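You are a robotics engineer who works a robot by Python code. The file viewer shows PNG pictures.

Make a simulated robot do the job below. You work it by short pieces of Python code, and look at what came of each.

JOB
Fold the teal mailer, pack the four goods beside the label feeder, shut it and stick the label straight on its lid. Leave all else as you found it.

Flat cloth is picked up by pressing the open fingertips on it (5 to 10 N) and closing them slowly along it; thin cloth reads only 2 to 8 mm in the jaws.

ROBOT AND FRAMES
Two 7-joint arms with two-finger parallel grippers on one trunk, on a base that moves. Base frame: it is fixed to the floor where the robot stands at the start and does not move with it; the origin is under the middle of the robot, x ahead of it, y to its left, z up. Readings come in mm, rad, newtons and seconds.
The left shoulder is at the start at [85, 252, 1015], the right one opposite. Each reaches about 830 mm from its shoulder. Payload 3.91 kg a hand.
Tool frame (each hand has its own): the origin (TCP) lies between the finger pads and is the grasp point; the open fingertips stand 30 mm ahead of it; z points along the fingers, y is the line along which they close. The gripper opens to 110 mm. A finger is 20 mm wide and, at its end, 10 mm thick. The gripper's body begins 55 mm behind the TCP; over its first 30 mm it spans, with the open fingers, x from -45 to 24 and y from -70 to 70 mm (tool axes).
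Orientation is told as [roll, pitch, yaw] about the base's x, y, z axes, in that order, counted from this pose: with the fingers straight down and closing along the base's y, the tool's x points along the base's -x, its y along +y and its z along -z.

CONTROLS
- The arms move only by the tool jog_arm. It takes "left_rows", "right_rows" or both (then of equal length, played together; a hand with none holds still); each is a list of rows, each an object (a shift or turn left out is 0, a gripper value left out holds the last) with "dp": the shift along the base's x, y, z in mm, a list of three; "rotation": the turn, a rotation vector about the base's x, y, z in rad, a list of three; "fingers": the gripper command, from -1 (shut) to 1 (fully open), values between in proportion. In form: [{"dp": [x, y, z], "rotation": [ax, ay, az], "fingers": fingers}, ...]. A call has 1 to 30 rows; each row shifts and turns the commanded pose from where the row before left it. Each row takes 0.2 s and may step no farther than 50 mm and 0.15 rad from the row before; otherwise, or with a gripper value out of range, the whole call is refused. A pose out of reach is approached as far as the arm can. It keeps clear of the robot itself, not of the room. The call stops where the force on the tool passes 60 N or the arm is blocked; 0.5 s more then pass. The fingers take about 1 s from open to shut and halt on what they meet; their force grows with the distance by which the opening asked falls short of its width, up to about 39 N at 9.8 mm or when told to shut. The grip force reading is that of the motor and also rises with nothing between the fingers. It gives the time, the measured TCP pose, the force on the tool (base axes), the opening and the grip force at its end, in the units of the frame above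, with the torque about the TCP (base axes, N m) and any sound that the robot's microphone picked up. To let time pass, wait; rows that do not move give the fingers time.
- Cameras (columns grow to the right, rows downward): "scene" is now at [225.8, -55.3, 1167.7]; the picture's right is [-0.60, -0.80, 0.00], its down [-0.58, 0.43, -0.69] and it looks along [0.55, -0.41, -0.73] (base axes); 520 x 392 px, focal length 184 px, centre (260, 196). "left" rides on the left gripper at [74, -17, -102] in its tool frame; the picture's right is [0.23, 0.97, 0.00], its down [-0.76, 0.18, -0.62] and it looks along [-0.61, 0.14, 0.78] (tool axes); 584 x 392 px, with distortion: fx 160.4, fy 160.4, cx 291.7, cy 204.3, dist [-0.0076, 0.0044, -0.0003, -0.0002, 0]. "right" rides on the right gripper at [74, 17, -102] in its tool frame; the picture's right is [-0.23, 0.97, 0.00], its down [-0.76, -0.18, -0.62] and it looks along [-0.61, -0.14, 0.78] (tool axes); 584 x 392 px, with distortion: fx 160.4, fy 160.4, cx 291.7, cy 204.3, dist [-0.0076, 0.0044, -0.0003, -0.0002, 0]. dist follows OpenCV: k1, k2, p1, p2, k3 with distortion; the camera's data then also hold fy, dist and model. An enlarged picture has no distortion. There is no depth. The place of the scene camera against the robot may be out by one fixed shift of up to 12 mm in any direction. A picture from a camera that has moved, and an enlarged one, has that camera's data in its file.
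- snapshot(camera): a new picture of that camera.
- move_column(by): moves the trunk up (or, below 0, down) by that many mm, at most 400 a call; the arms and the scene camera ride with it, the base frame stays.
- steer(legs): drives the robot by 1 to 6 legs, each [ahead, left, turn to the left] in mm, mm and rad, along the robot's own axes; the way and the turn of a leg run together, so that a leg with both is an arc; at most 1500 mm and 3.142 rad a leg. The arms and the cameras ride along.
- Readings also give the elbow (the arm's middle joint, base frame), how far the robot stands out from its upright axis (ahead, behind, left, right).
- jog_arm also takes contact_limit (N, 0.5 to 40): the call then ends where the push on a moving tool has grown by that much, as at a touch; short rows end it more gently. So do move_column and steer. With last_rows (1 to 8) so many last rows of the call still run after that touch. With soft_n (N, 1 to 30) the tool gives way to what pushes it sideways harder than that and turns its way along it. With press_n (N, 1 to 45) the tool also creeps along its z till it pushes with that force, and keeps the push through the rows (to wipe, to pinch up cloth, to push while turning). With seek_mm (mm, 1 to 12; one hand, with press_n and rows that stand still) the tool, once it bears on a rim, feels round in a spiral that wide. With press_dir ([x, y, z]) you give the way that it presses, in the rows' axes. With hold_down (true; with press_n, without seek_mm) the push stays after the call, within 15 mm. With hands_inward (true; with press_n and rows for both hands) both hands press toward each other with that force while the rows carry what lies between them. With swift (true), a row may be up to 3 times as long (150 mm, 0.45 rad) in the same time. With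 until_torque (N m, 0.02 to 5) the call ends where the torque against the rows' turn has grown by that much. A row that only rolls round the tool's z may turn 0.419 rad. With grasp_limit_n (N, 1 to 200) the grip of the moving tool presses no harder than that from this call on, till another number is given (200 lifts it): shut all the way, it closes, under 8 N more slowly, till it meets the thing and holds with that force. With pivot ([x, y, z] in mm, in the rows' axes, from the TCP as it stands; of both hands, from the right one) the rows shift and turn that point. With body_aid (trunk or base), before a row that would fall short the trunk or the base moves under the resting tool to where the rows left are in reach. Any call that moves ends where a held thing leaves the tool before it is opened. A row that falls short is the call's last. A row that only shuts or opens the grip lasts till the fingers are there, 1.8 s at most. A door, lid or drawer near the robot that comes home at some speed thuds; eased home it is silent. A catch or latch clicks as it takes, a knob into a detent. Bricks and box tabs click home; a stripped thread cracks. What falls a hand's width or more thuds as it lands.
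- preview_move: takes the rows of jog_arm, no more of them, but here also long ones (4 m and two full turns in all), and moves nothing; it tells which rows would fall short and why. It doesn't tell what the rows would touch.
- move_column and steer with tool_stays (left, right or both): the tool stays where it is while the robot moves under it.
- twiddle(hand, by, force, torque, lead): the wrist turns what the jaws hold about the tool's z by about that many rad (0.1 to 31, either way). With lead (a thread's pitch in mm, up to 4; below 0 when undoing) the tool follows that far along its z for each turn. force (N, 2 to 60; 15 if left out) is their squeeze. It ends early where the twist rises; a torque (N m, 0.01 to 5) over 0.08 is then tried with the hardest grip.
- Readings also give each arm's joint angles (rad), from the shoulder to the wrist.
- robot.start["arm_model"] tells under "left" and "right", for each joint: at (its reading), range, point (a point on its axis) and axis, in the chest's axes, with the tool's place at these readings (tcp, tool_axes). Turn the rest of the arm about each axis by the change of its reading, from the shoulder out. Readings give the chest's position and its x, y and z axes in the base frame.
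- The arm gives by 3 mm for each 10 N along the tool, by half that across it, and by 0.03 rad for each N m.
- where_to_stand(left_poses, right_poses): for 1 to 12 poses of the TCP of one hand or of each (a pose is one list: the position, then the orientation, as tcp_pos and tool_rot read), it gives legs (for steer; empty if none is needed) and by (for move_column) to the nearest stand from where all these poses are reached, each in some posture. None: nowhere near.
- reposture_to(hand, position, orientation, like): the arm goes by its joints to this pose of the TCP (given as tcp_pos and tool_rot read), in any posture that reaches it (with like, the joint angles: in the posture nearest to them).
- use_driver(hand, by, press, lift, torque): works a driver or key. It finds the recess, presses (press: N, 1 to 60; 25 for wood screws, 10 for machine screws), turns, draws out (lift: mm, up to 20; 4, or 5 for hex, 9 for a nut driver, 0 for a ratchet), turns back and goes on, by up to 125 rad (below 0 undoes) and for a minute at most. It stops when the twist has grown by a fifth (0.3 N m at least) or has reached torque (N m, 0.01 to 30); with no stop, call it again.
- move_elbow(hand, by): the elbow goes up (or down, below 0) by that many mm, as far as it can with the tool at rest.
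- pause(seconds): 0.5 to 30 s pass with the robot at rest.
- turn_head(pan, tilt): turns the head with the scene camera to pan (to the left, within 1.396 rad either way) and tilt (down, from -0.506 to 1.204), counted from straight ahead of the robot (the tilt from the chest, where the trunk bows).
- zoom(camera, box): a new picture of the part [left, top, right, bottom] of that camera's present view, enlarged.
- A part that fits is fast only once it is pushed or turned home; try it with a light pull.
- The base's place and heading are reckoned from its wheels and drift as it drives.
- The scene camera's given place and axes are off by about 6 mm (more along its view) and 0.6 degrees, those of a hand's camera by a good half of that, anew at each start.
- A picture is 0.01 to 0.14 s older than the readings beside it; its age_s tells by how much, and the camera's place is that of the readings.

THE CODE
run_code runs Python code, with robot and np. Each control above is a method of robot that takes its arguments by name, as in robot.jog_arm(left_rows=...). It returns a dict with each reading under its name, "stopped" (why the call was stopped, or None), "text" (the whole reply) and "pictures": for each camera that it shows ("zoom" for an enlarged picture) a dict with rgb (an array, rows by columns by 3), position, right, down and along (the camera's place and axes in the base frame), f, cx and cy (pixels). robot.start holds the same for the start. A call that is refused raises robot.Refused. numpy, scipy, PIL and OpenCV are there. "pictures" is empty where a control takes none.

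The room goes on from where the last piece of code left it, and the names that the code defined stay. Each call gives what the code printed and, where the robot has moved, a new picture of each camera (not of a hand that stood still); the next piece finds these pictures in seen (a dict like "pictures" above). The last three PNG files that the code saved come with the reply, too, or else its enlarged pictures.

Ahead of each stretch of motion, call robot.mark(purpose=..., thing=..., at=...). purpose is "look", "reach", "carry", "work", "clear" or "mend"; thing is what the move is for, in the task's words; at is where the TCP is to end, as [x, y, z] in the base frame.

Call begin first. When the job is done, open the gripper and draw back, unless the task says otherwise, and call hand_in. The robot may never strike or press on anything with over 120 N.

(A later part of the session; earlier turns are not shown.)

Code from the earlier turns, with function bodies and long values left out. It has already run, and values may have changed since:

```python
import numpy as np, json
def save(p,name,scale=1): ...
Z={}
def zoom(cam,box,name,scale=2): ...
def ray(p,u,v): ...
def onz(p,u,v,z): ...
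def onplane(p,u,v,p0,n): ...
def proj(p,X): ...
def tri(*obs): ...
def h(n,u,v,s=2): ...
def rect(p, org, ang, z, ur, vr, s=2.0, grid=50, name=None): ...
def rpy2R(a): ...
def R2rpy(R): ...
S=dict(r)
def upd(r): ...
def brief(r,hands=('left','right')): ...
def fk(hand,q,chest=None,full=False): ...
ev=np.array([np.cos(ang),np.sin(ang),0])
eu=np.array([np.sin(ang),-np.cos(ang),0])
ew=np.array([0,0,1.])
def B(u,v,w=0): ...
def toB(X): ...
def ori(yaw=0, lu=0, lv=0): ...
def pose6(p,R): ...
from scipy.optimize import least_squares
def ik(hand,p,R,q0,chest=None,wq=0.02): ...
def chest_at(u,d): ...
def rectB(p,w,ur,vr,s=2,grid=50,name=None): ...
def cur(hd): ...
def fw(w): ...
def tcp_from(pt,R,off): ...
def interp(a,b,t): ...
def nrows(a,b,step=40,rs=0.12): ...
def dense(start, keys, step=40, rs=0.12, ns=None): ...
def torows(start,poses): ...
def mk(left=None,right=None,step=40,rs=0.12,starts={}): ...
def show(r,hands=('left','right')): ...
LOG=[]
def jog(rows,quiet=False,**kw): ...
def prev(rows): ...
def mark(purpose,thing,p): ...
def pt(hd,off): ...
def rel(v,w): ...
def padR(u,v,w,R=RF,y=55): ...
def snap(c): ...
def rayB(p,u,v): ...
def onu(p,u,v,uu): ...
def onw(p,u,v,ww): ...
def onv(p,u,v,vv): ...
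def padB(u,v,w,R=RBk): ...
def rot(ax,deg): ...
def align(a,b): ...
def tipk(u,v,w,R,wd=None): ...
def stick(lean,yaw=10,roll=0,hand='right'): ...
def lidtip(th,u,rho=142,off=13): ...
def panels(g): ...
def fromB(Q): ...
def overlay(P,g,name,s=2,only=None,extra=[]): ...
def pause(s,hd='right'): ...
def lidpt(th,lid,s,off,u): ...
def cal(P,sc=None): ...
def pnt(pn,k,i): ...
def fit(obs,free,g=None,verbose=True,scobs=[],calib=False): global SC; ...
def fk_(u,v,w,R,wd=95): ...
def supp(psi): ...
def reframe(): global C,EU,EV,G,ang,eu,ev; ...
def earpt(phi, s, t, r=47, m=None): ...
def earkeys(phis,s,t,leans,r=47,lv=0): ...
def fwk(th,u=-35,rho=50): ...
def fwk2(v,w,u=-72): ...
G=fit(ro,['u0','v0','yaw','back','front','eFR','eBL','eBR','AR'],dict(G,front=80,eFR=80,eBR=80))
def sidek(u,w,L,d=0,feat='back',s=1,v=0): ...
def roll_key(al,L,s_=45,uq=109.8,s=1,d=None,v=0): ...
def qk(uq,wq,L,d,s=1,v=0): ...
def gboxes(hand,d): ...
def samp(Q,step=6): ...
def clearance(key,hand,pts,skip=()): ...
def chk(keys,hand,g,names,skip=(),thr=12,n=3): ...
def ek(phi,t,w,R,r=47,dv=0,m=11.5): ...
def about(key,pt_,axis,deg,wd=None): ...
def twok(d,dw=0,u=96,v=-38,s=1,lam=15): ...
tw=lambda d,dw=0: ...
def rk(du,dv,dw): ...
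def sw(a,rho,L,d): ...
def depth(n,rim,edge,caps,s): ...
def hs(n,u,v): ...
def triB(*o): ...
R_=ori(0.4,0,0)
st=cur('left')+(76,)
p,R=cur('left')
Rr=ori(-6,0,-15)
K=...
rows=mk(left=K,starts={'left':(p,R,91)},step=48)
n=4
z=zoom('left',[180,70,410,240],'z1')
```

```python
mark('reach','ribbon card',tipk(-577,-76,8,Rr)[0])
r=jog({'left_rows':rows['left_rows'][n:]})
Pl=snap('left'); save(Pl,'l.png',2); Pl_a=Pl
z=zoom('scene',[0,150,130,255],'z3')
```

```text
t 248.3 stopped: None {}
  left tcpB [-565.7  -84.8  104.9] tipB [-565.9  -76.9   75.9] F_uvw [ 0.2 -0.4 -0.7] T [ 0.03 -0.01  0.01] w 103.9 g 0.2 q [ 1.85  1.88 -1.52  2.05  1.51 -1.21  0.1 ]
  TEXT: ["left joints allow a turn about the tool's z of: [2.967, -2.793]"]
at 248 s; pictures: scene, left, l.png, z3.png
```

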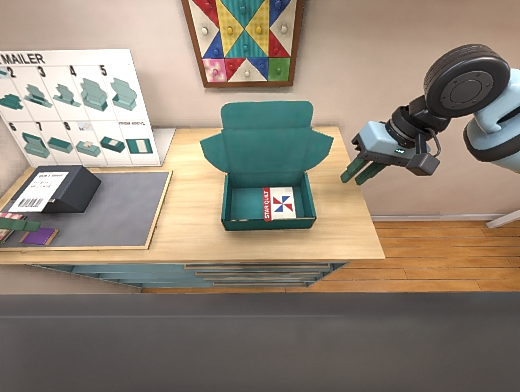

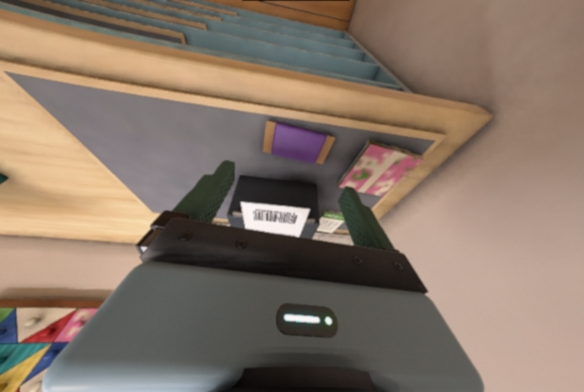

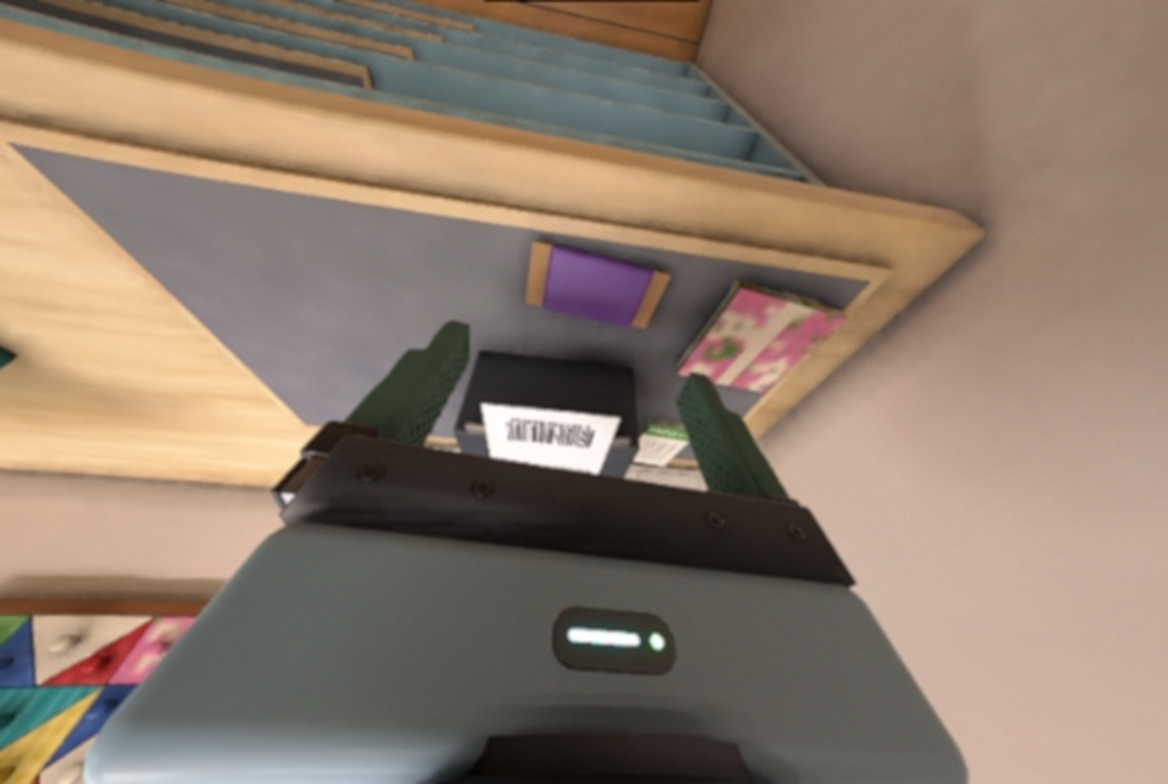

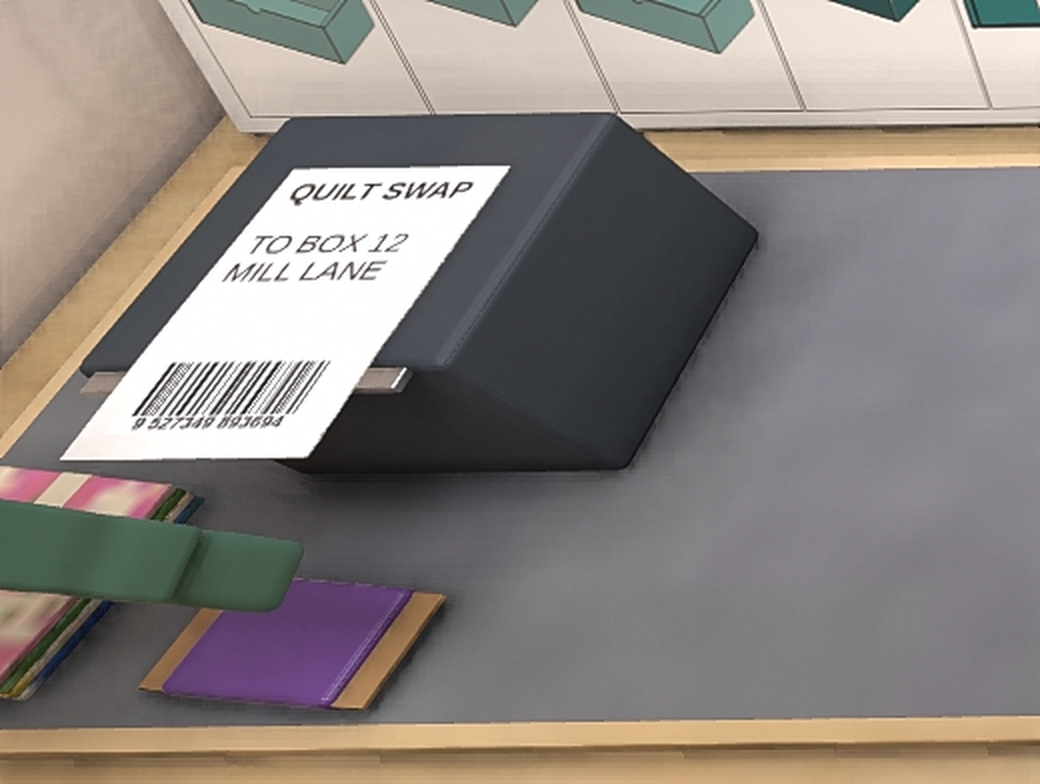

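```python
Z['s_tray']=Z['z3']
z=zoom('left',[250,105,350,175],'rb')
z=zoom('left',[220,170,360,250],'lb')
z=zoom('left',[325,125,440,210],'fb')
```

```text
at 248 s; pictures: rb.png, lb.png, fb.png
```

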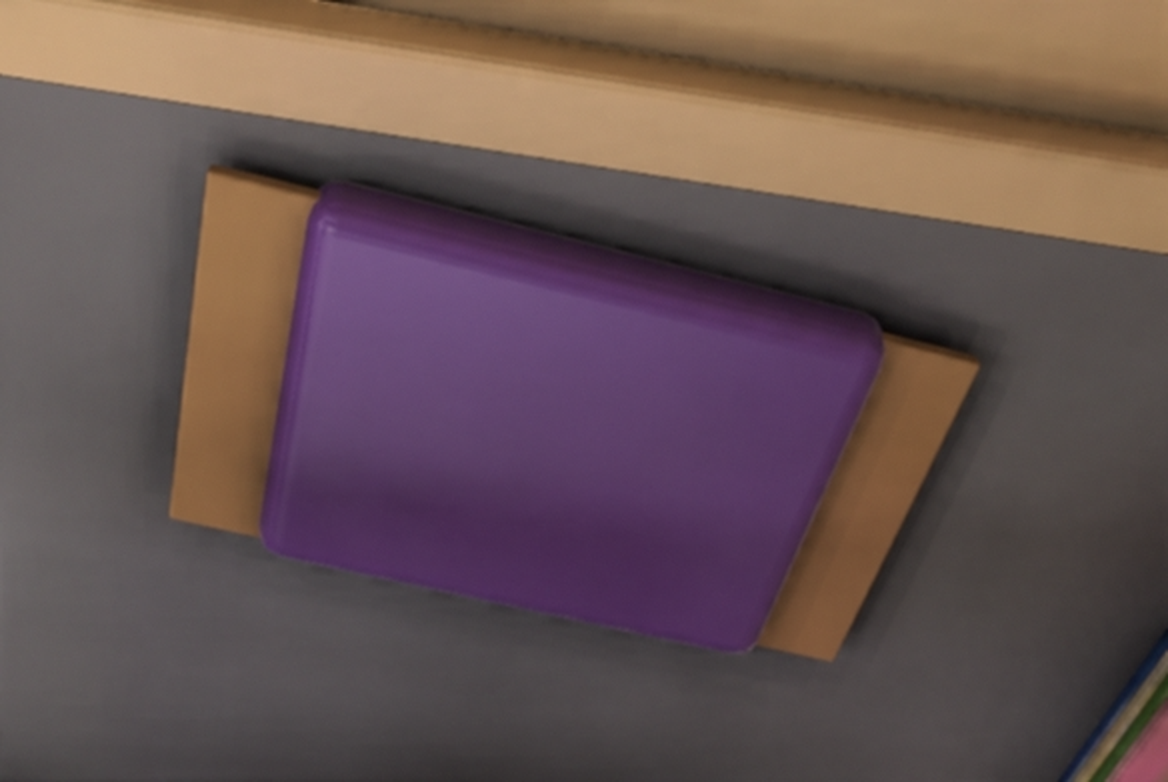

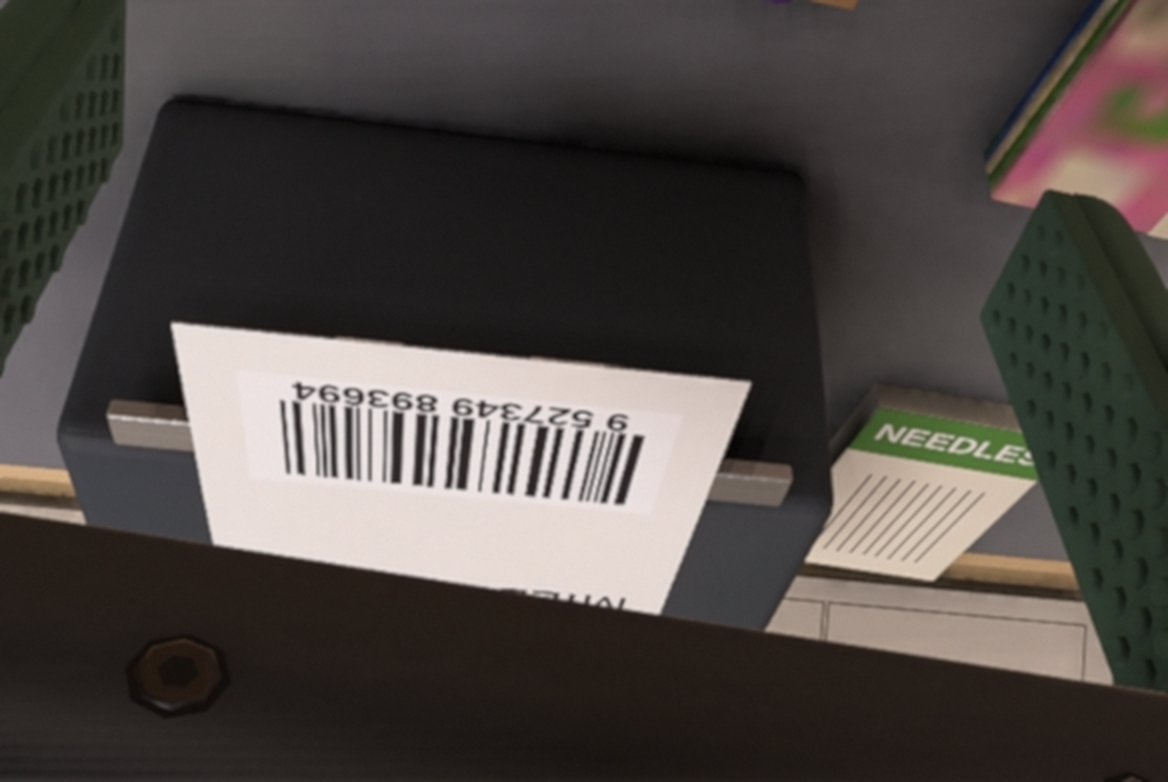

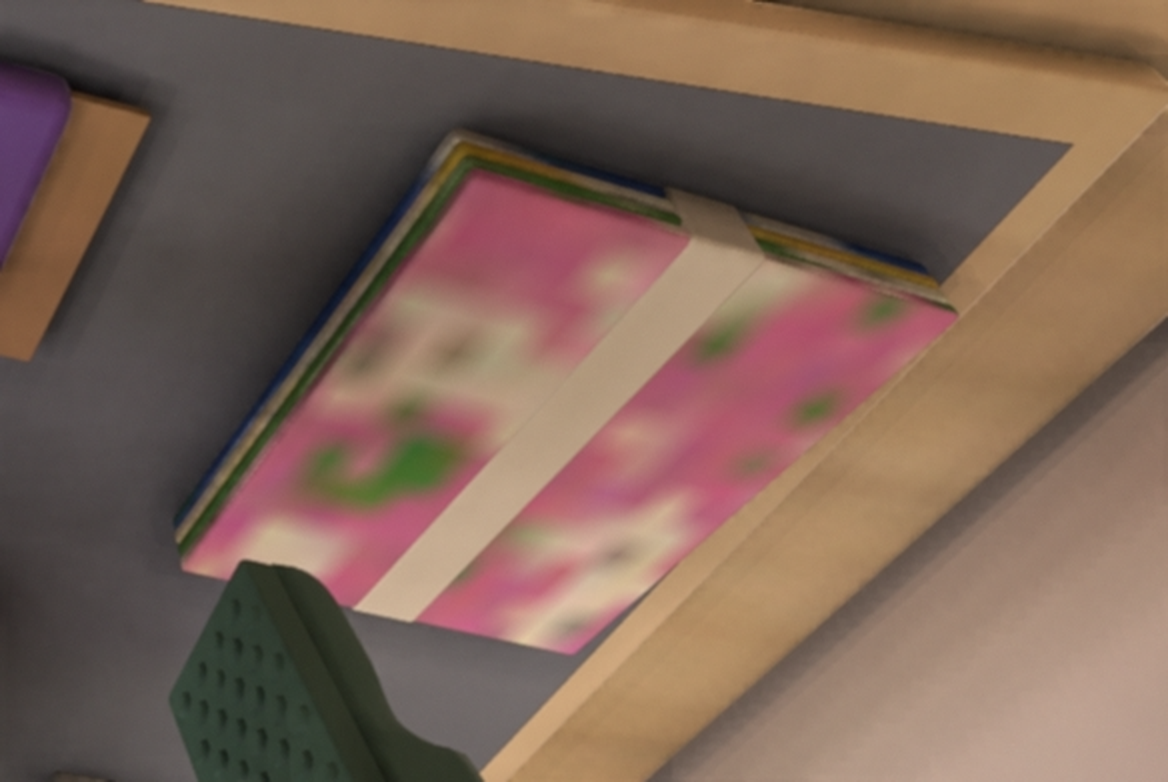

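```python
print('ribbon',[triB(h('rb',*a),hs('s_tray',*b)) for a,b in [((209,171),(362,708)),((170,517),(445,595)),((980,365),(139,688))]])
print(' at w=11',[onw(*h('rb',*a),11) for a in [(209,171),(170,517),(980,365),(833,660)]])
print('label',[triB(h('lb',*a),hs('s_tray',*b)) for a,b in [((172,323),(309,458)),((751,382),(61,459)),((108,416),(396,388)),((790,480),(80,390))]])
print('feeder bottom',onw(*h('lb',168,100),6.5),onw(*h('lb',805,175),6.5),onw(*hs('s_tray',630,468),6.5),onw(*hs('s_tray',760,238),6.5))
print('fabric at 22',[onw(*h('fb',*a),22) for a in [(473,168),(958,312),(572,654),(182,567)]],'bottom',onw(*h('fb',455,128),6.5),onw(*h('fb',174,525),6.5))
print('fabric tri',triB(h('fb',182,567),hs('s_tray',176,487)))
for w_ in (14,18): print('needles',w_,[onw(*h('lb',*a),w_) for a in [(878,407),(848,447),(1037,480),(935,581),(805,562)]],onw(*h('lb',874,386),6.5))
print('table corner/wall',onw(Pl,985/2,232/2,-1.3))
```

```text
ribbon [(array([-535.5, -100.9,   16.8]), [2.3, 2.3]), (array([-531.2,  -62.1,   16.5]), [1.9, 1.9]), (array([-610.2,  -94.4,   20.7]), [2.2, 2.2])]
 at w=11 [array([-535. ,  -95.3,   11. ]), array([-530.6,  -55.8,   11. ]), array([-614.2,  -86.6,   11. ]), array([-609.9,  -47.3,   11. ])]
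label [(array([-517.4,  -46.5,   84.9]), [0.8, 0.8]), (array([-589.8,  -47.8,   87.5]), [0.3, 0.3]), (array([-505.6,  -21.8,   84.2]), [0.4, 0.4]), (array([-601.1,  -23.6,   87.2]), [1.0, 1.0])]
feeder bottom [-494.9   -5.     6.5] [-613.2   -3.8    6.5] [-500.8  -10.9    6.5] [-500.2   94.5    6.5]
fabric at 22 [array([-650.7,  -91.9,   22. ]), array([-722.8,  -81.4,   22. ]), array([-713.7,   -9.1,   22. ]), array([-641.7,  -19.4,   22. ])] bottom [-654.6  -88.2    6.5] [-644.9  -13.5    6.5]
fabric tri (array([-638.7,  -25.3,   26.8]), [0.8, 0.8])
needles 14 [array([-645.8,   59.5,   14. ]), array([-643.9,   77.1,   14. ]), array([-693.1,   83.9,   14. ]), array([-686.6,  140.6,   14. ]), array([-648.6,  136. ,   14. ])] [-646.4   61.9    6.5]
needles 18 [array([-643.7,   53.8,   18. ]), array([-641.8,   71. ,   18. ]), array([-689.8,   77.6,   18. ]), array([-683.5,  133. ,   18. ]), array([-646.4,  128.5,   18. ])] [-646.4   61.9    6.5]
table corner/wall [-775.8 -127.6   -1.3]
at 248 s; pictures: none, as the robot has not moved
```

```python
def toolray(P,u,v,hand='left',pose=None):
    p,R=pose or cur(hand); o,d=ray(P,u,v); return R.T@(o-p),R.T@d
for q in [(1047,191),(981,318)]:
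    o,d=toolray(*h('lb',*q)); print((o+d*(30-o[2])/d[2]).round(1))
z=zoom('left',[205,145,255,195],'z1')
print(S['left_width'])
```

```text
[ 4.4 52.6 30. ]
[-14.6  52.6  30. ]
103.9
at 248 s; pictures: z1.png
```

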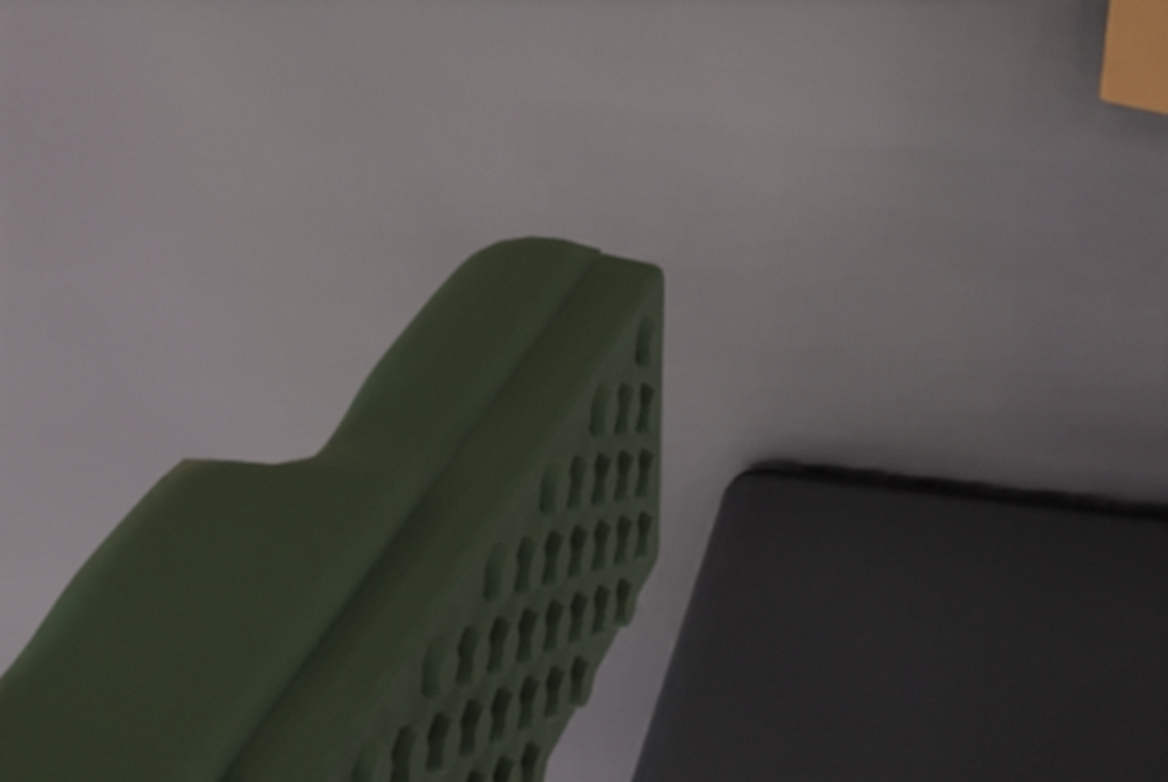

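```python
obs=[(h('lb',1047,191),(9.7,52,30)),(h('lb',981,318),(-9.7,52,30)),(h('z1',663,267),(9.7,-52,30)),(h('z1',658,562),(-9.7,-52,30))]
def f(x):
    res=[]
    for q,X in obs:
        o,d=toolray(*q); e=np.array(X)-(o+x); res+=list(e-d*(e@d))
    return np.array(res)
s=least_squares(f,[0,0,0]); LSH=s.x; print(LSH.round(1),s.fun.round(1))
CAMAX={'left':np.array([[0.23,0.97,0],[-0.76,0.18,-0.62],[-0.61,0.14,0.78]]),'right':np.array([[-0.23,0.97,0],[-0.76,-0.18,-0.62],[-0.61,-0.14,0.78]])}
def lc(P,R=None):
    R=cur('left')[1] if R is None else R
    return dict(P,position=np.array(P['position'])+R@LSH)
RLa=cur('left')[1]
def hl(n,u,v,R=None): return (lc(Z[n],R),)+h(n,u,v)[1:]
print('ribbon',[triB(hl('rb',*a),hs('s_tray',*b)) for a,b in [((209,171),(362,708)),((170,517),(445,595)),((980,365),(139,688))]])
print(' at w=11',[onw(*hl('rb',*a),11) for a in [(209,171),(170,517),(980,365),(833,660)]])
print('label',[triB(hl('lb',*a),hs('s_tray',*b)) for a,b in [((172,323),(309,458)),((751,382),(61,459)),((108,416),(396,388)),((790,480),(80,390))]])
print('feeder bottom',onw(*hl('lb',168,100),6.5),onw(*hl('lb',805,175),6.5))
print('fabric at 22',[onw(*hl('fb',*a),22) for a in [(473,168),(958,312),(572,654),(182,567)]],'bottom',onw(*hl('fb',455,128),6.5),onw(*hl('fb',174,525),6.5))
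for w_ in (12,14): print('needles',w_,[onw(*hl('lb',*a),w_) for a in [(878,407),(848,447),(1037,480),(935,581),(805,562)]],onw(*hl('lb',874,386),6.5))
print('table corner/wall',onw(lc(Pl),985/2,232/2,-1.3))
```

```text
[ 4.8 -0.6 -0.1] [ 0.4  0.   0.2  0.1 -0.   0.1 -0.2 -0.  -0.1 -0.3  0.1 -0.2]
ribbon [(array([-535.6, -102.8,   15.5]), [0.0, 0.0]), (array([-531.2,  -63.7,   14.8]), [0.4, 0.4]), (array([-611.2,  -96. ,   18.4]), [0.1, 0.1])]
 at w=11 [array([-535. , -100.6,   11. ]), array([-530.7,  -61.4,   11. ]), array([-613.7,  -92. ,   11. ]), array([-609.4,  -52.9,   11. ])]
label [(array([-517.1,  -47.6,   83.3]), [1.1, 1.1]), (array([-591.2,  -47.9,   84.9]), [1.9, 1.9]), (array([-505.1,  -22.8,   82.8]), [1.4, 1.4]), (array([-602.7,  -23.3,   84.6]), [2.4, 2.4])]
feeder bottom [-495.2  -10.8    6.5] [-612.8   -9.7    6.5]
fabric at 22 [array([-649.9,  -97.3,   22. ]), array([-721.6,  -86.9,   22. ]), array([-712.5,  -15. ,   22. ]), array([-641. ,  -25.3,   22. ])] bottom [-653.8  -93.5    6.5] [-644.2  -19.3    6.5]
needles 12 [array([-646.2,   56. ,   12. ]), array([-644.2,   73.7,   12. ]), array([-693.7,   80.5,   12. ]), array([-687.2,  137.5,   12. ]), array([-648.9,  132.9,   12. ])] [-645.7   55.6    6.5]
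needles 14 [array([-645.1,   53.1,   14. ]), array([-643.2,   70.6,   14. ]), array([-692.1,   77.4,   14. ]), array([-685.6,  133.7,   14. ]), array([-647.8,  129.1,   14. ])] [-645.7   55.6    6.5]
table corner/wall [-774.4 -132.6   -1.3]
at 248 s; pictures: none, as the robot has not moved
```

```python
OBST={'label':[(-592,-48,83),(-516,-48,83),(-516,70,83),(-592,70,83)],'feedtop':[(-614,-22,83),(-494,-22,83),(-494,97,83),(-614,97,83)],
      'feedL':[(-614,-11,6),(-614,97,6),(-614,97,83),(-614,-11,83)],'feedF':[(-614,-11,6),(-494,-11,6),(-494,-11,83),(-614,-11,83)],
      'wall':[(-776,-300,0),(-776,200,0),(-776,200,420),(-776,-300,420)]}
def chk2(keys,hand='left',thr=20,n=3,names=None):
    S_={k:fromB(samp(Q,10)) for k,Q in OBST.items() if not names or k in names}
    for i,(a,b) in enumerate(zip(keys[:-1],keys[1:])):
        out={}
        for t in np.arange(1,n+1)/n:
            p,R=interp(a,b,t)
            for nm,P in S_.items():
                c=clearance((p,R,max(a[2] or 0,b[2] or 0)),hand,P)
                if c[0]<thr and c[0]<out.get(nm,(1e9,))[0]: out[nm]=c
        if out: print(i+1,toB(b[0]+30*b[1][:,2]).round(0),out)
Rr=rot(ew,-6.2)@ori(0,0,-8)
K=[tipk(-571.5,-77,34,Rr,97),tipk(-572,-76.2,14,Rr,96)]
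st=cur('left')+(104,)
chk2([st]+K+[tipk(-572,-76.2,8,Rr,96)])
r=jog(mk(left=K,starts={'left':st},step=30),quiet=True)
r=jog({'left_rows':[{'dp':[0,0,-3.0]}]*3},contact_limit=3)
z=zoom('left',[200,110,390,240],'z1')
```

```text
3 [-572.  -76.    8.] {'label': (14.3, 'body')}
t 250.6 stopped: stopped in row 3 (left hand): the force on the tool changed by as much as was asked; the commanded pose now lies on the row's line, as far along as the tool got {}
  left tcpB [-571.7  -80.5   38.2] tipB [-571.3  -76.2    8.5] F_uvw [0.9 0.  1.1] T [ 0.01 -0.03 -0.02] w 96.7 g 0.1 q [ 1.74  1.76 -1.61  1.92  1.5  -1.14  0.07]
  TEXT: ["left joints allow a turn about the tool's z of: [2.967, -2.793]", "stopped in row 3 (left hand): the force on the tool changed by as much as was asked; the commanded pose now lies on the row's line, as far along as the tool got"]
at 251 s; pictures: scene, left, z1.png
```

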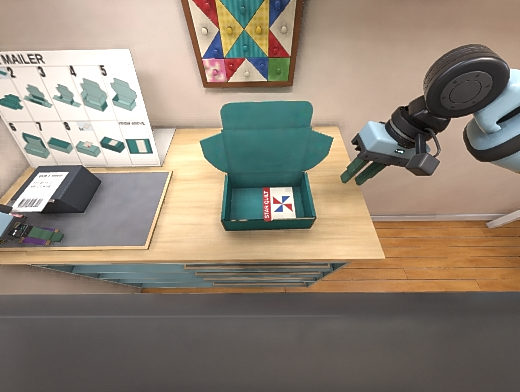

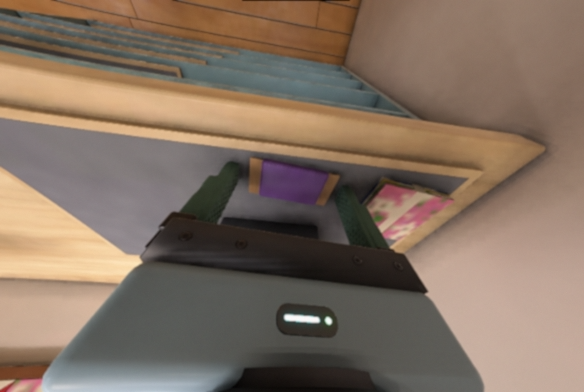

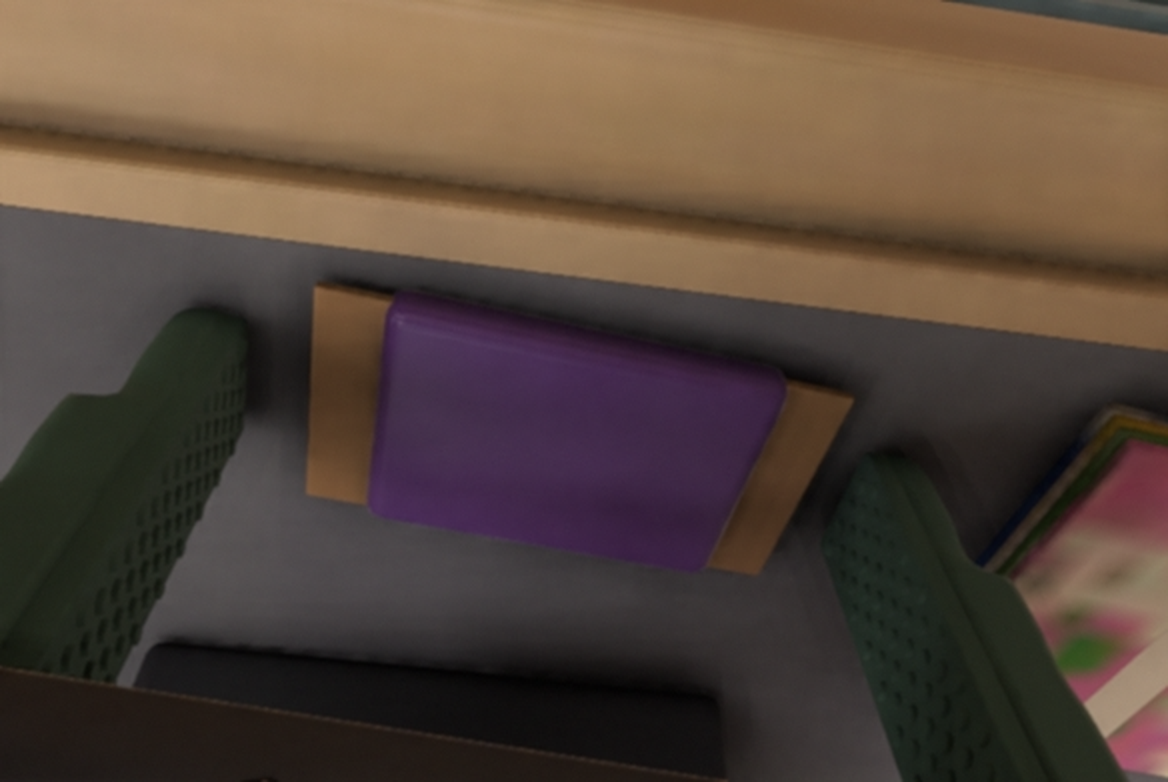

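```python
r=jog({'left_rows':[{'dp':[0,0,0.4],'fingers':fw(84)},{'fingers':fw(73)},{}]},quiet=True)
p,R=cur('left')
Rp=rot(ew,0.4)@ori(0,0,-8)
mark('carry','ribbon card',tipk(-37,-30,4,Rp)[0])
K=[(p+ew*12-ev*2,R,73),tipk(-560,-84,48,R,73)]
r=jog(mk(left=K,starts={'left':(p,R,73)}))
z=zoom('left',[200,110,390,240],'z1')
```

```text
t 252.4 stopped: None {}
  left tcpB [-560.8  -89.6   78.5] tipB [-560.3  -85.3   48.8] F_uvw [ 0.5 -0.9  0.9] T [-0.01 -0.   -0.02] w 78.8 g 23.8 q [ 1.76  1.81 -1.51  2.    1.53 -1.25  0.09]
  TEXT: ["left joints allow a turn about the tool's z of: [2.967, -2.793]"]
at 252 s; pictures: scene, left, z1.png
```

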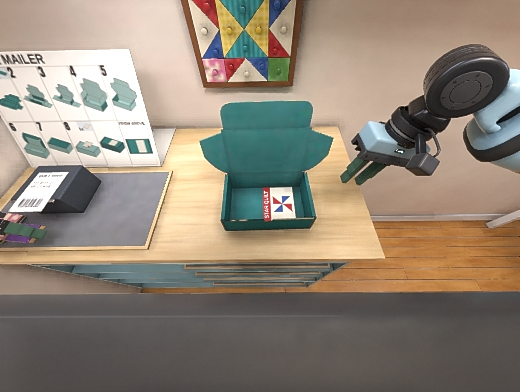

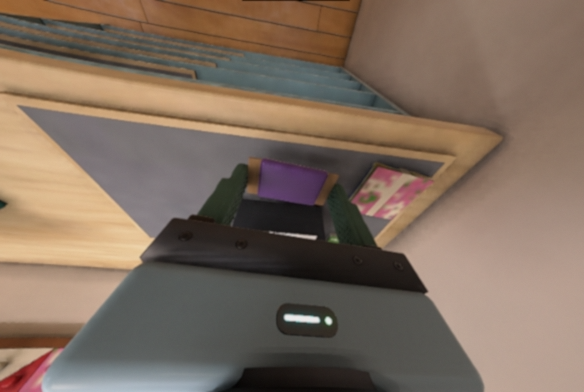

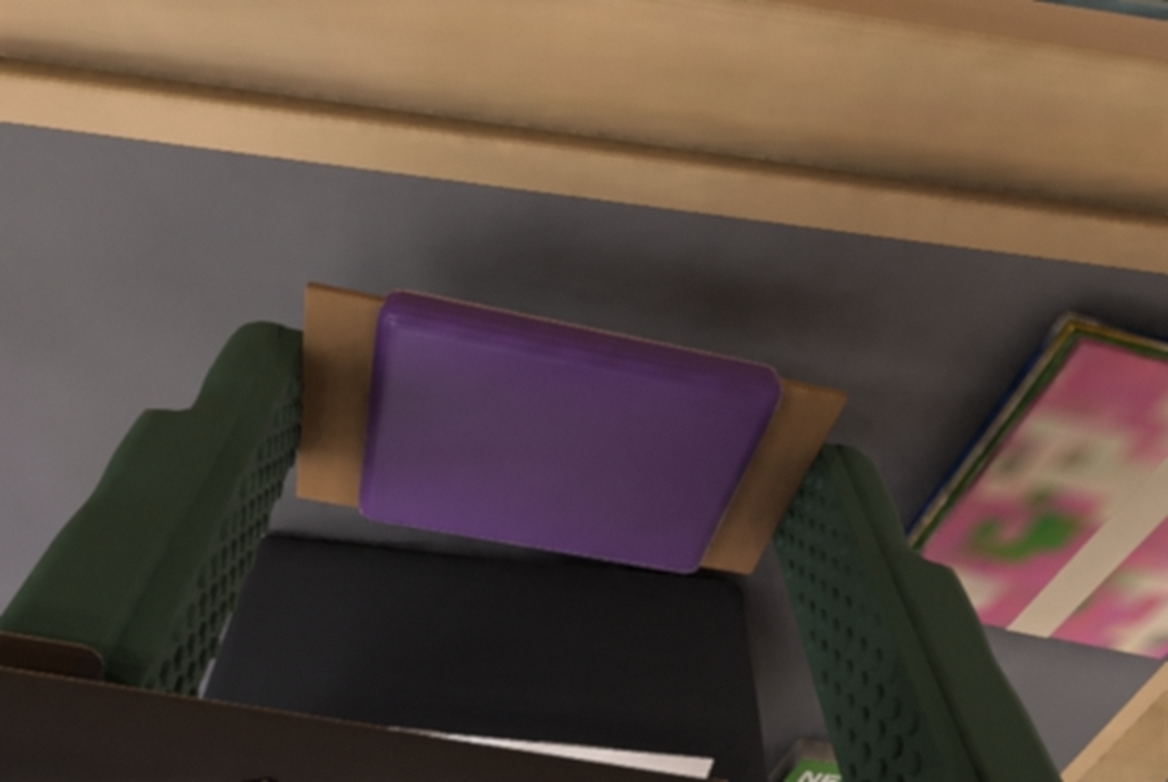

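```python
Rp=rot(ew,0.4)@ori(0,-3,-8)
K=[tipk(-450,-80,70,rot(ew,-5)@ori(0,0,-7),73),tipk(-250,-45,92,rot(ew,-2)@ori(0,-1,-6),73),tipk(-70,-28,94,Rp,73),tipk(-38,-28,80,Rp,73),tipk(-36,-28,50,Rp,73),tipk(-36,-29,14,Rp,73)]
st=cur('left')+(73,)
chk([(k[0],k[1],84) for k in [st]+K],'left',G,['lid','dL','dR','back','front','spL','inL'],thr=10); chk2([st]+K)
rows=mk(left=K,starts={'left':st},step=48); prev(rows)
r=jog(rows)
r=jog({'left_rows':[{'dp':[0,0,-3.0]}]*4},contact_limit=2.5)
z=zoom('left',[180,70,410,240],'z1')
```

```text
5 [-36. -28.  50.] {'spL': (9.6, 'f+'), 'inL': (9.6, 'f+')}
6 [-36. -29.  14.] {'spL': (2.9, 'F+'), 'inL': (2.9, 'F+')}
{'left_rows': 15} every row is in reach
t 255.8 stopped: None {}
  left tcpB [-38.7 -32.1  43.8] tipB [-37.1 -28.   14.1] F_uvw [ 0.1 -0.5 -0.5] T [-0.02  0.01 -0.02] w 78.8 g 23.8 q [ 1.77  0.38 -1.58  2.03  1.19 -1.54  1.67]
  TEXT: ["left joints allow a turn about the tool's z of: [4.712, -1.571]"]
t 257.2 stopped: stopped in row 4 (left hand): the force on the tool changed by as much as was asked; the commanded pose now lies on the row's line, as far along as the tool got {}
  left tcpB [-38.1 -31.2  36.8] tipB [-36.5 -27.1   7.1] F_uvw [-0.9 -0.   0.5] T [-0.01 -0.02  0.01] w 78.8 g 23.8 q [ 1.76  0.38 -1.6   2.02  1.18 -1.52  1.67]
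  TEXT: ["left joints allow a turn about the tool's z of: [4.712, -1.571]", "stopped in row 4 (left hand): the force on the tool changed by as much as was asked; the commanded pose now lies on the row's line, as far along as the tool got"]
at 257 s; pictures: scene, left, z1.png
```

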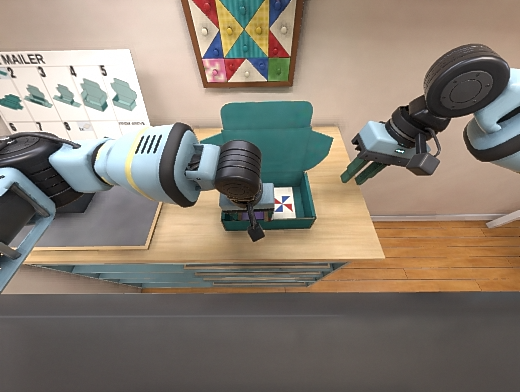

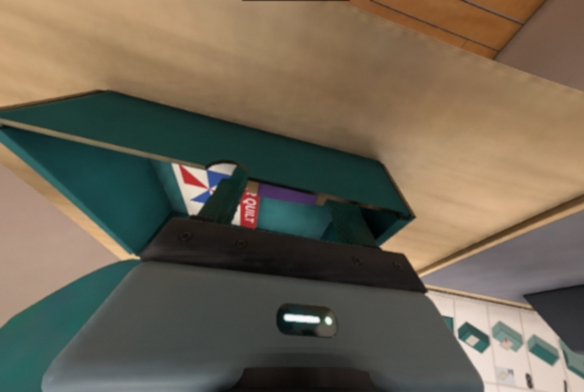

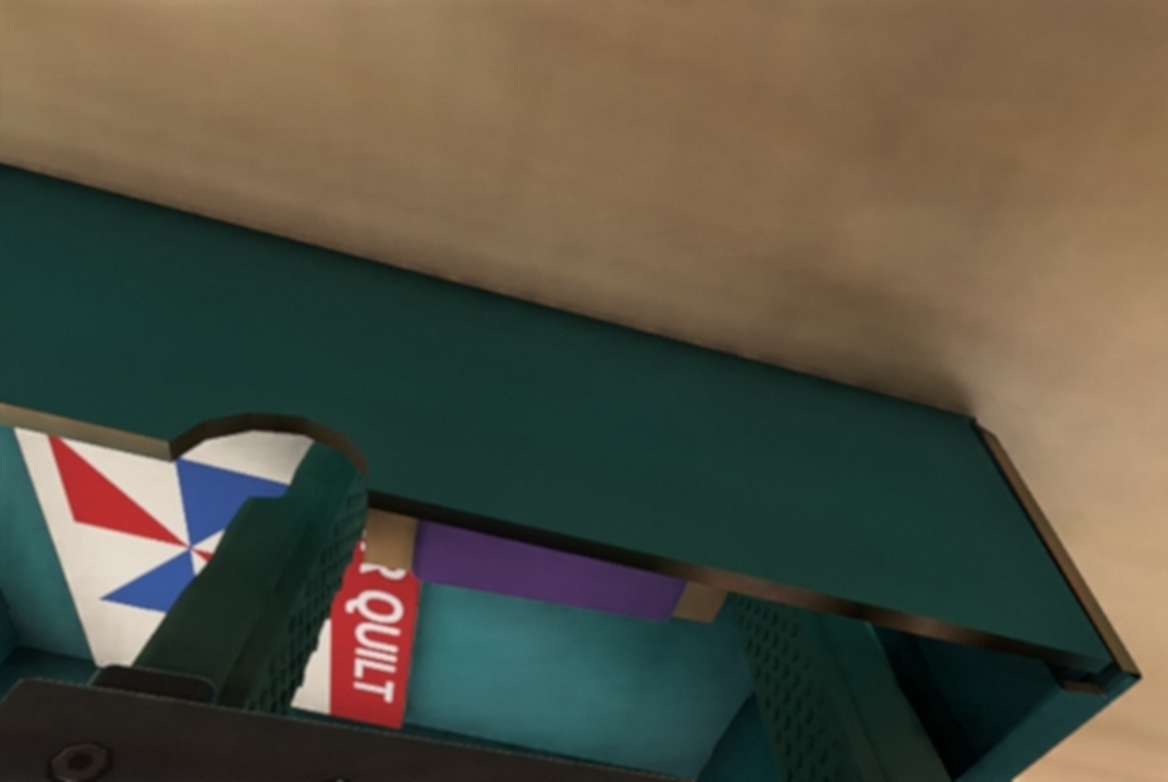

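```python
for l in LOG[-9:]: print(l['time_s'],toB(np.array(l['left_tcp_pos'])).round(),'elbow',toB(np.array(l['left_elbow'])).round(),l['stands out'])
print(onw(lc(Pl_a,RLa),697/2,62/2,-851), onw(lc(Pl_a,RLa),815/2,183/2,-30))
```

```text
243.4 [34.  6. 34.] elbow [-270.  -43.  242.] [488.0, 281.0, 322.0, 579.0]
245.0 [ 26.   0. 114.] elbow [-277.  -39.  279.] [488.0, 281.0, 325.0, 579.0]
248.3 [-566.  -85.  105.] elbow [-591. -439.  321.] [488.0, 282.0, 636.0, 579.0]
249.5 [-571.  -80.   42.] elbow [-597. -404.  316.] [488.0, 282.0, 644.0, 579.0]
250.6 [-572.  -80.   38.] elbow [-595. -400.  314.] [488.0, 282.0, 644.0, 579.0]
251.6 [-571.  -81.   38.] elbow [-595. -400.  314.] [488.0, 282.0, 644.0, 579.0]
252.4 [-561.  -90.   78.] elbow [-594. -419.  324.] [488.0, 282.0, 639.0, 579.0]
255.8 [-39. -32.  44.] elbow [-359.  -60.  236.] [488.0, 282.0, 403.0, 579.0]
257.2 [-38. -31.  37.] elbow [-356.  -57.  236.] [488.0, 282.0, 403.0, 579.0]
[-788.7 -102.5 -851. ] [-688.1 -134.4  -30. ]
at 257 s; pictures: none, as the robot has not moved
```

```python
p,R=cur('left')
Rf=rot(ew,-7.8)@ori(0,0,-8)
K=[(p+ew*30+eu*1,R,84),tipk(-36,-28,84,rot(ew,0.4)@ori(0,-1,-7),84),tipk(-100,-36,98,rot(ew,0)@ori(0,0,-6),90),tipk(-480,-85,100,rot(ew,-5)@ori(0,0,-7),96),tipk(-630,-82,88,Rf,96),tipk(-682,-58,52,Rf,96)]
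chk([(p,R,84)]+K,'left',G,['lid','dL','back','front','spL','inL'],thr=8); chk2([(p,R,84)]+K+[tipk(-682.2,-54.6,9,Rf,96)])
rows=mk(left=K,starts={'left':(p,R,84)},step=48); rows['left_rows']=[{'fingers':fw(84)}]+rows['left_rows']; prev(rows)
mark('reach','fabric bundle',tipk(-682,-55,9,Rf)[0])
r=jog(rows)
RLb=cur('left')[1]
z=zoom('left',[225,115,365,215],'fb')
z=zoom('left',[235,170,345,245],'nb')
z=zoom('scene',[200,150,330,250],'z3')
```

```text
1 [-35. -27.  37.] {'spL': (2.9, 'F+'), 'inL': (2.9, 'F+')}
6 [-682.  -58.   52.] {'wall': (19.3, 'body')}
7 [-682.  -55.    9.] {'wall': (19.1, 'body'), 'feedtop': (18.7, 'body')}
{'left_rows': 19} every row is in reach
t 261.9 stopped: None {}
  left tcpB [-682.7  -64.1   82.2] tipB [-682.   -60.    52.5] F_uvw [-0.3 -0.1 -0.5] T [ 0.02 -0.03 -0.02] w 95.8 g 0.0 q [ 1.76  1.7  -1.49  1.5   1.66 -1.29 -0.34]
  TEXT: ["left joints allow a turn about the tool's z of: [2.618, -3.316]"]
at 262 s; pictures: scene, left, fb.png, nb.png, z3.png
```

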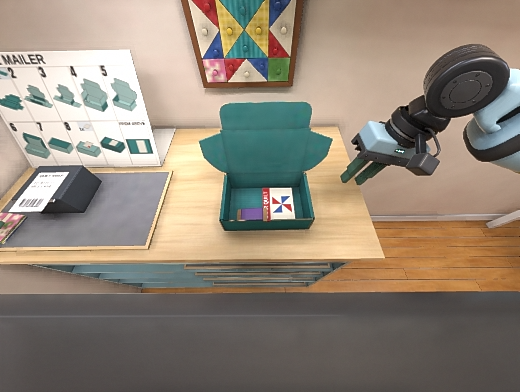

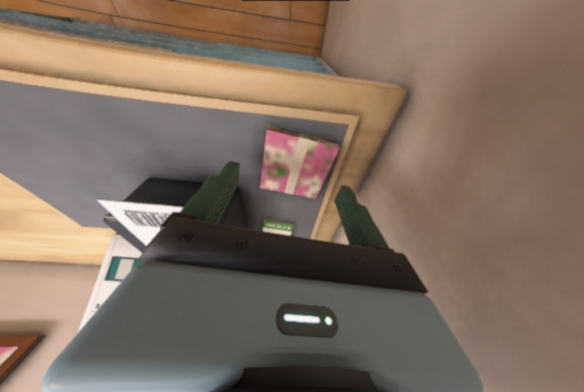

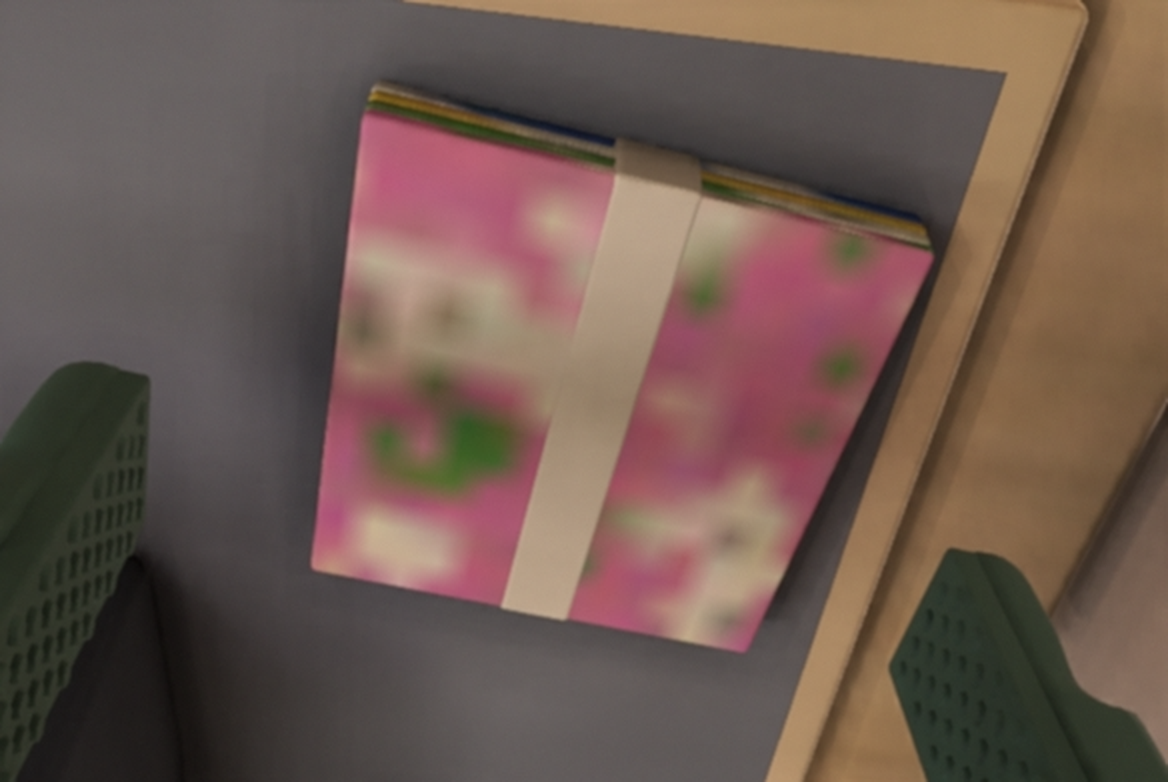

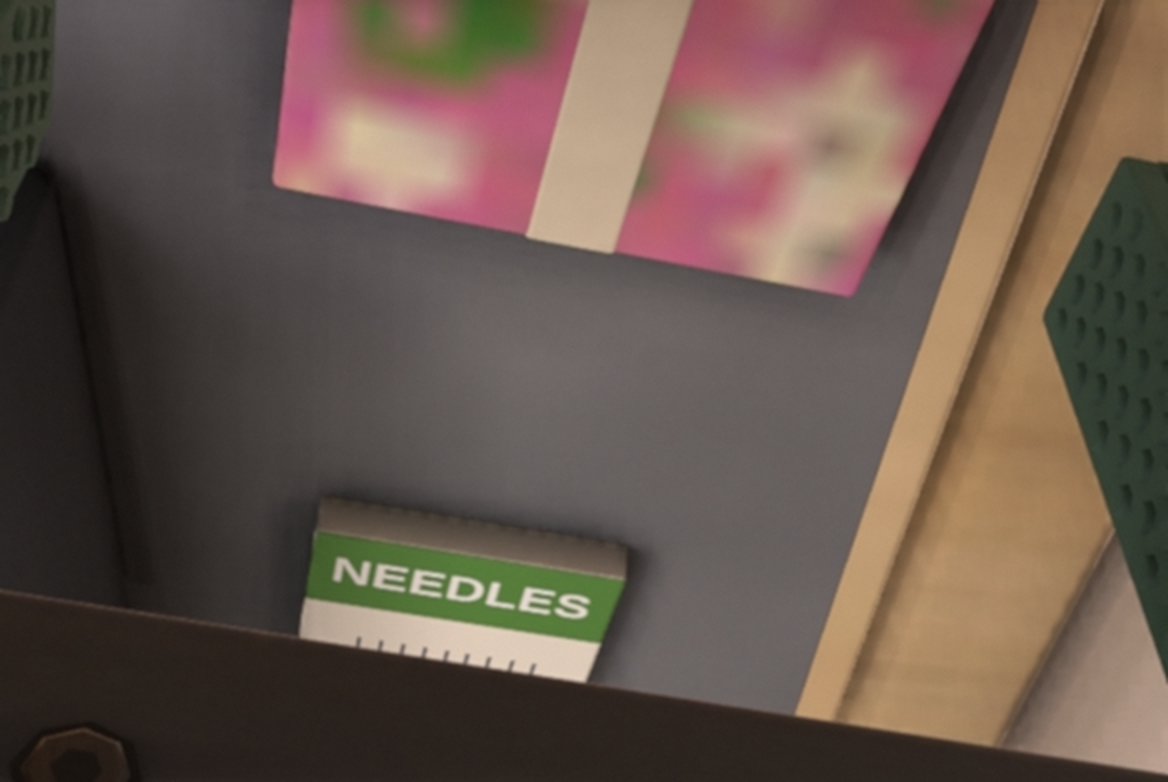

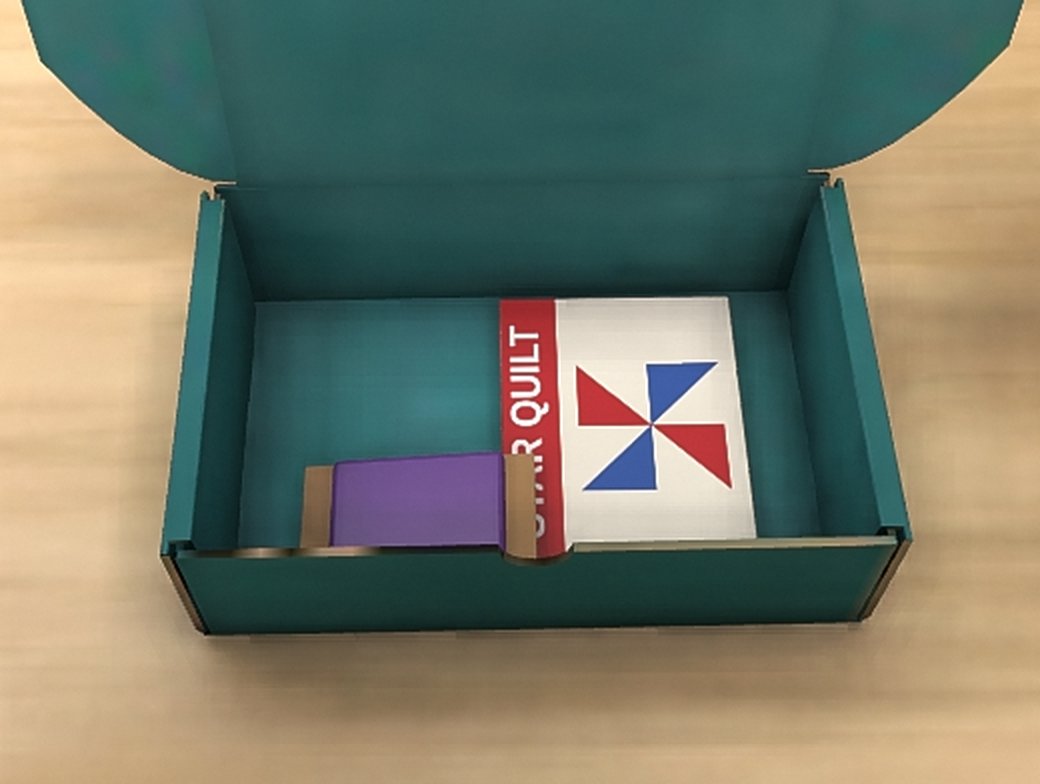

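```python
for w_ in (17,20): print(w_,[onw(*hl('fb',*a,RLb),w_) for a in [(365,108),(933,256),(746,653),(312,569)]])
print('band bottom',onw(*hl('fb',617,138,RLb),6.5),'band top at v',onv(*hl('fb',614,175,RLb),onw(*hl('fb',617,138,RLb),6.5)[1]))
print('needle tri',triB(hl('nb',316,531,RLb),hl('lb',878,407,RLa)))
b0=onw(*hl('nb',321,498,RLb),6.5); b1=onw(*hl('nb',627,547,RLb),6.5); print('needles bottom',b0,b1,'top',onv(*hl('nb',316,531,RLb),b0[1]),onv(*hl('nb',625,580,RLb),b1[1]))
G.update(u0=-1.5,v0=-1.5,yaw=0.0)
overlay(cal(Z['z3']),G,'z3.png')
```

```text
17 [array([-653.3,  -95.3,   17. ]), array([-726.1,  -84.4,   17. ]), array([-716.5,  -11.4,   17. ]), array([-643.2,  -21.2,   17. ])]
20 [array([-653.7,  -96.5,   20. ]), array([-725.2,  -85.8,   20. ]), array([-715.7,  -14.2,   20. ]), array([-643.9,  -23.9,   20. ])]
band bottom [-684.3  -90.7    6.5] band top at v [-684.   -90.7   17.6]
needle tri (array([-645.3,   53.2,   13.3]), [0.5, 0.5])
needles bottom [-645.2   52.8    6.5] [-694.5   58.8    6.5] top [-645.4   52.8   13. ] [-694.3   58.8   13. ]
at 262 s; pictures: z3.png
```

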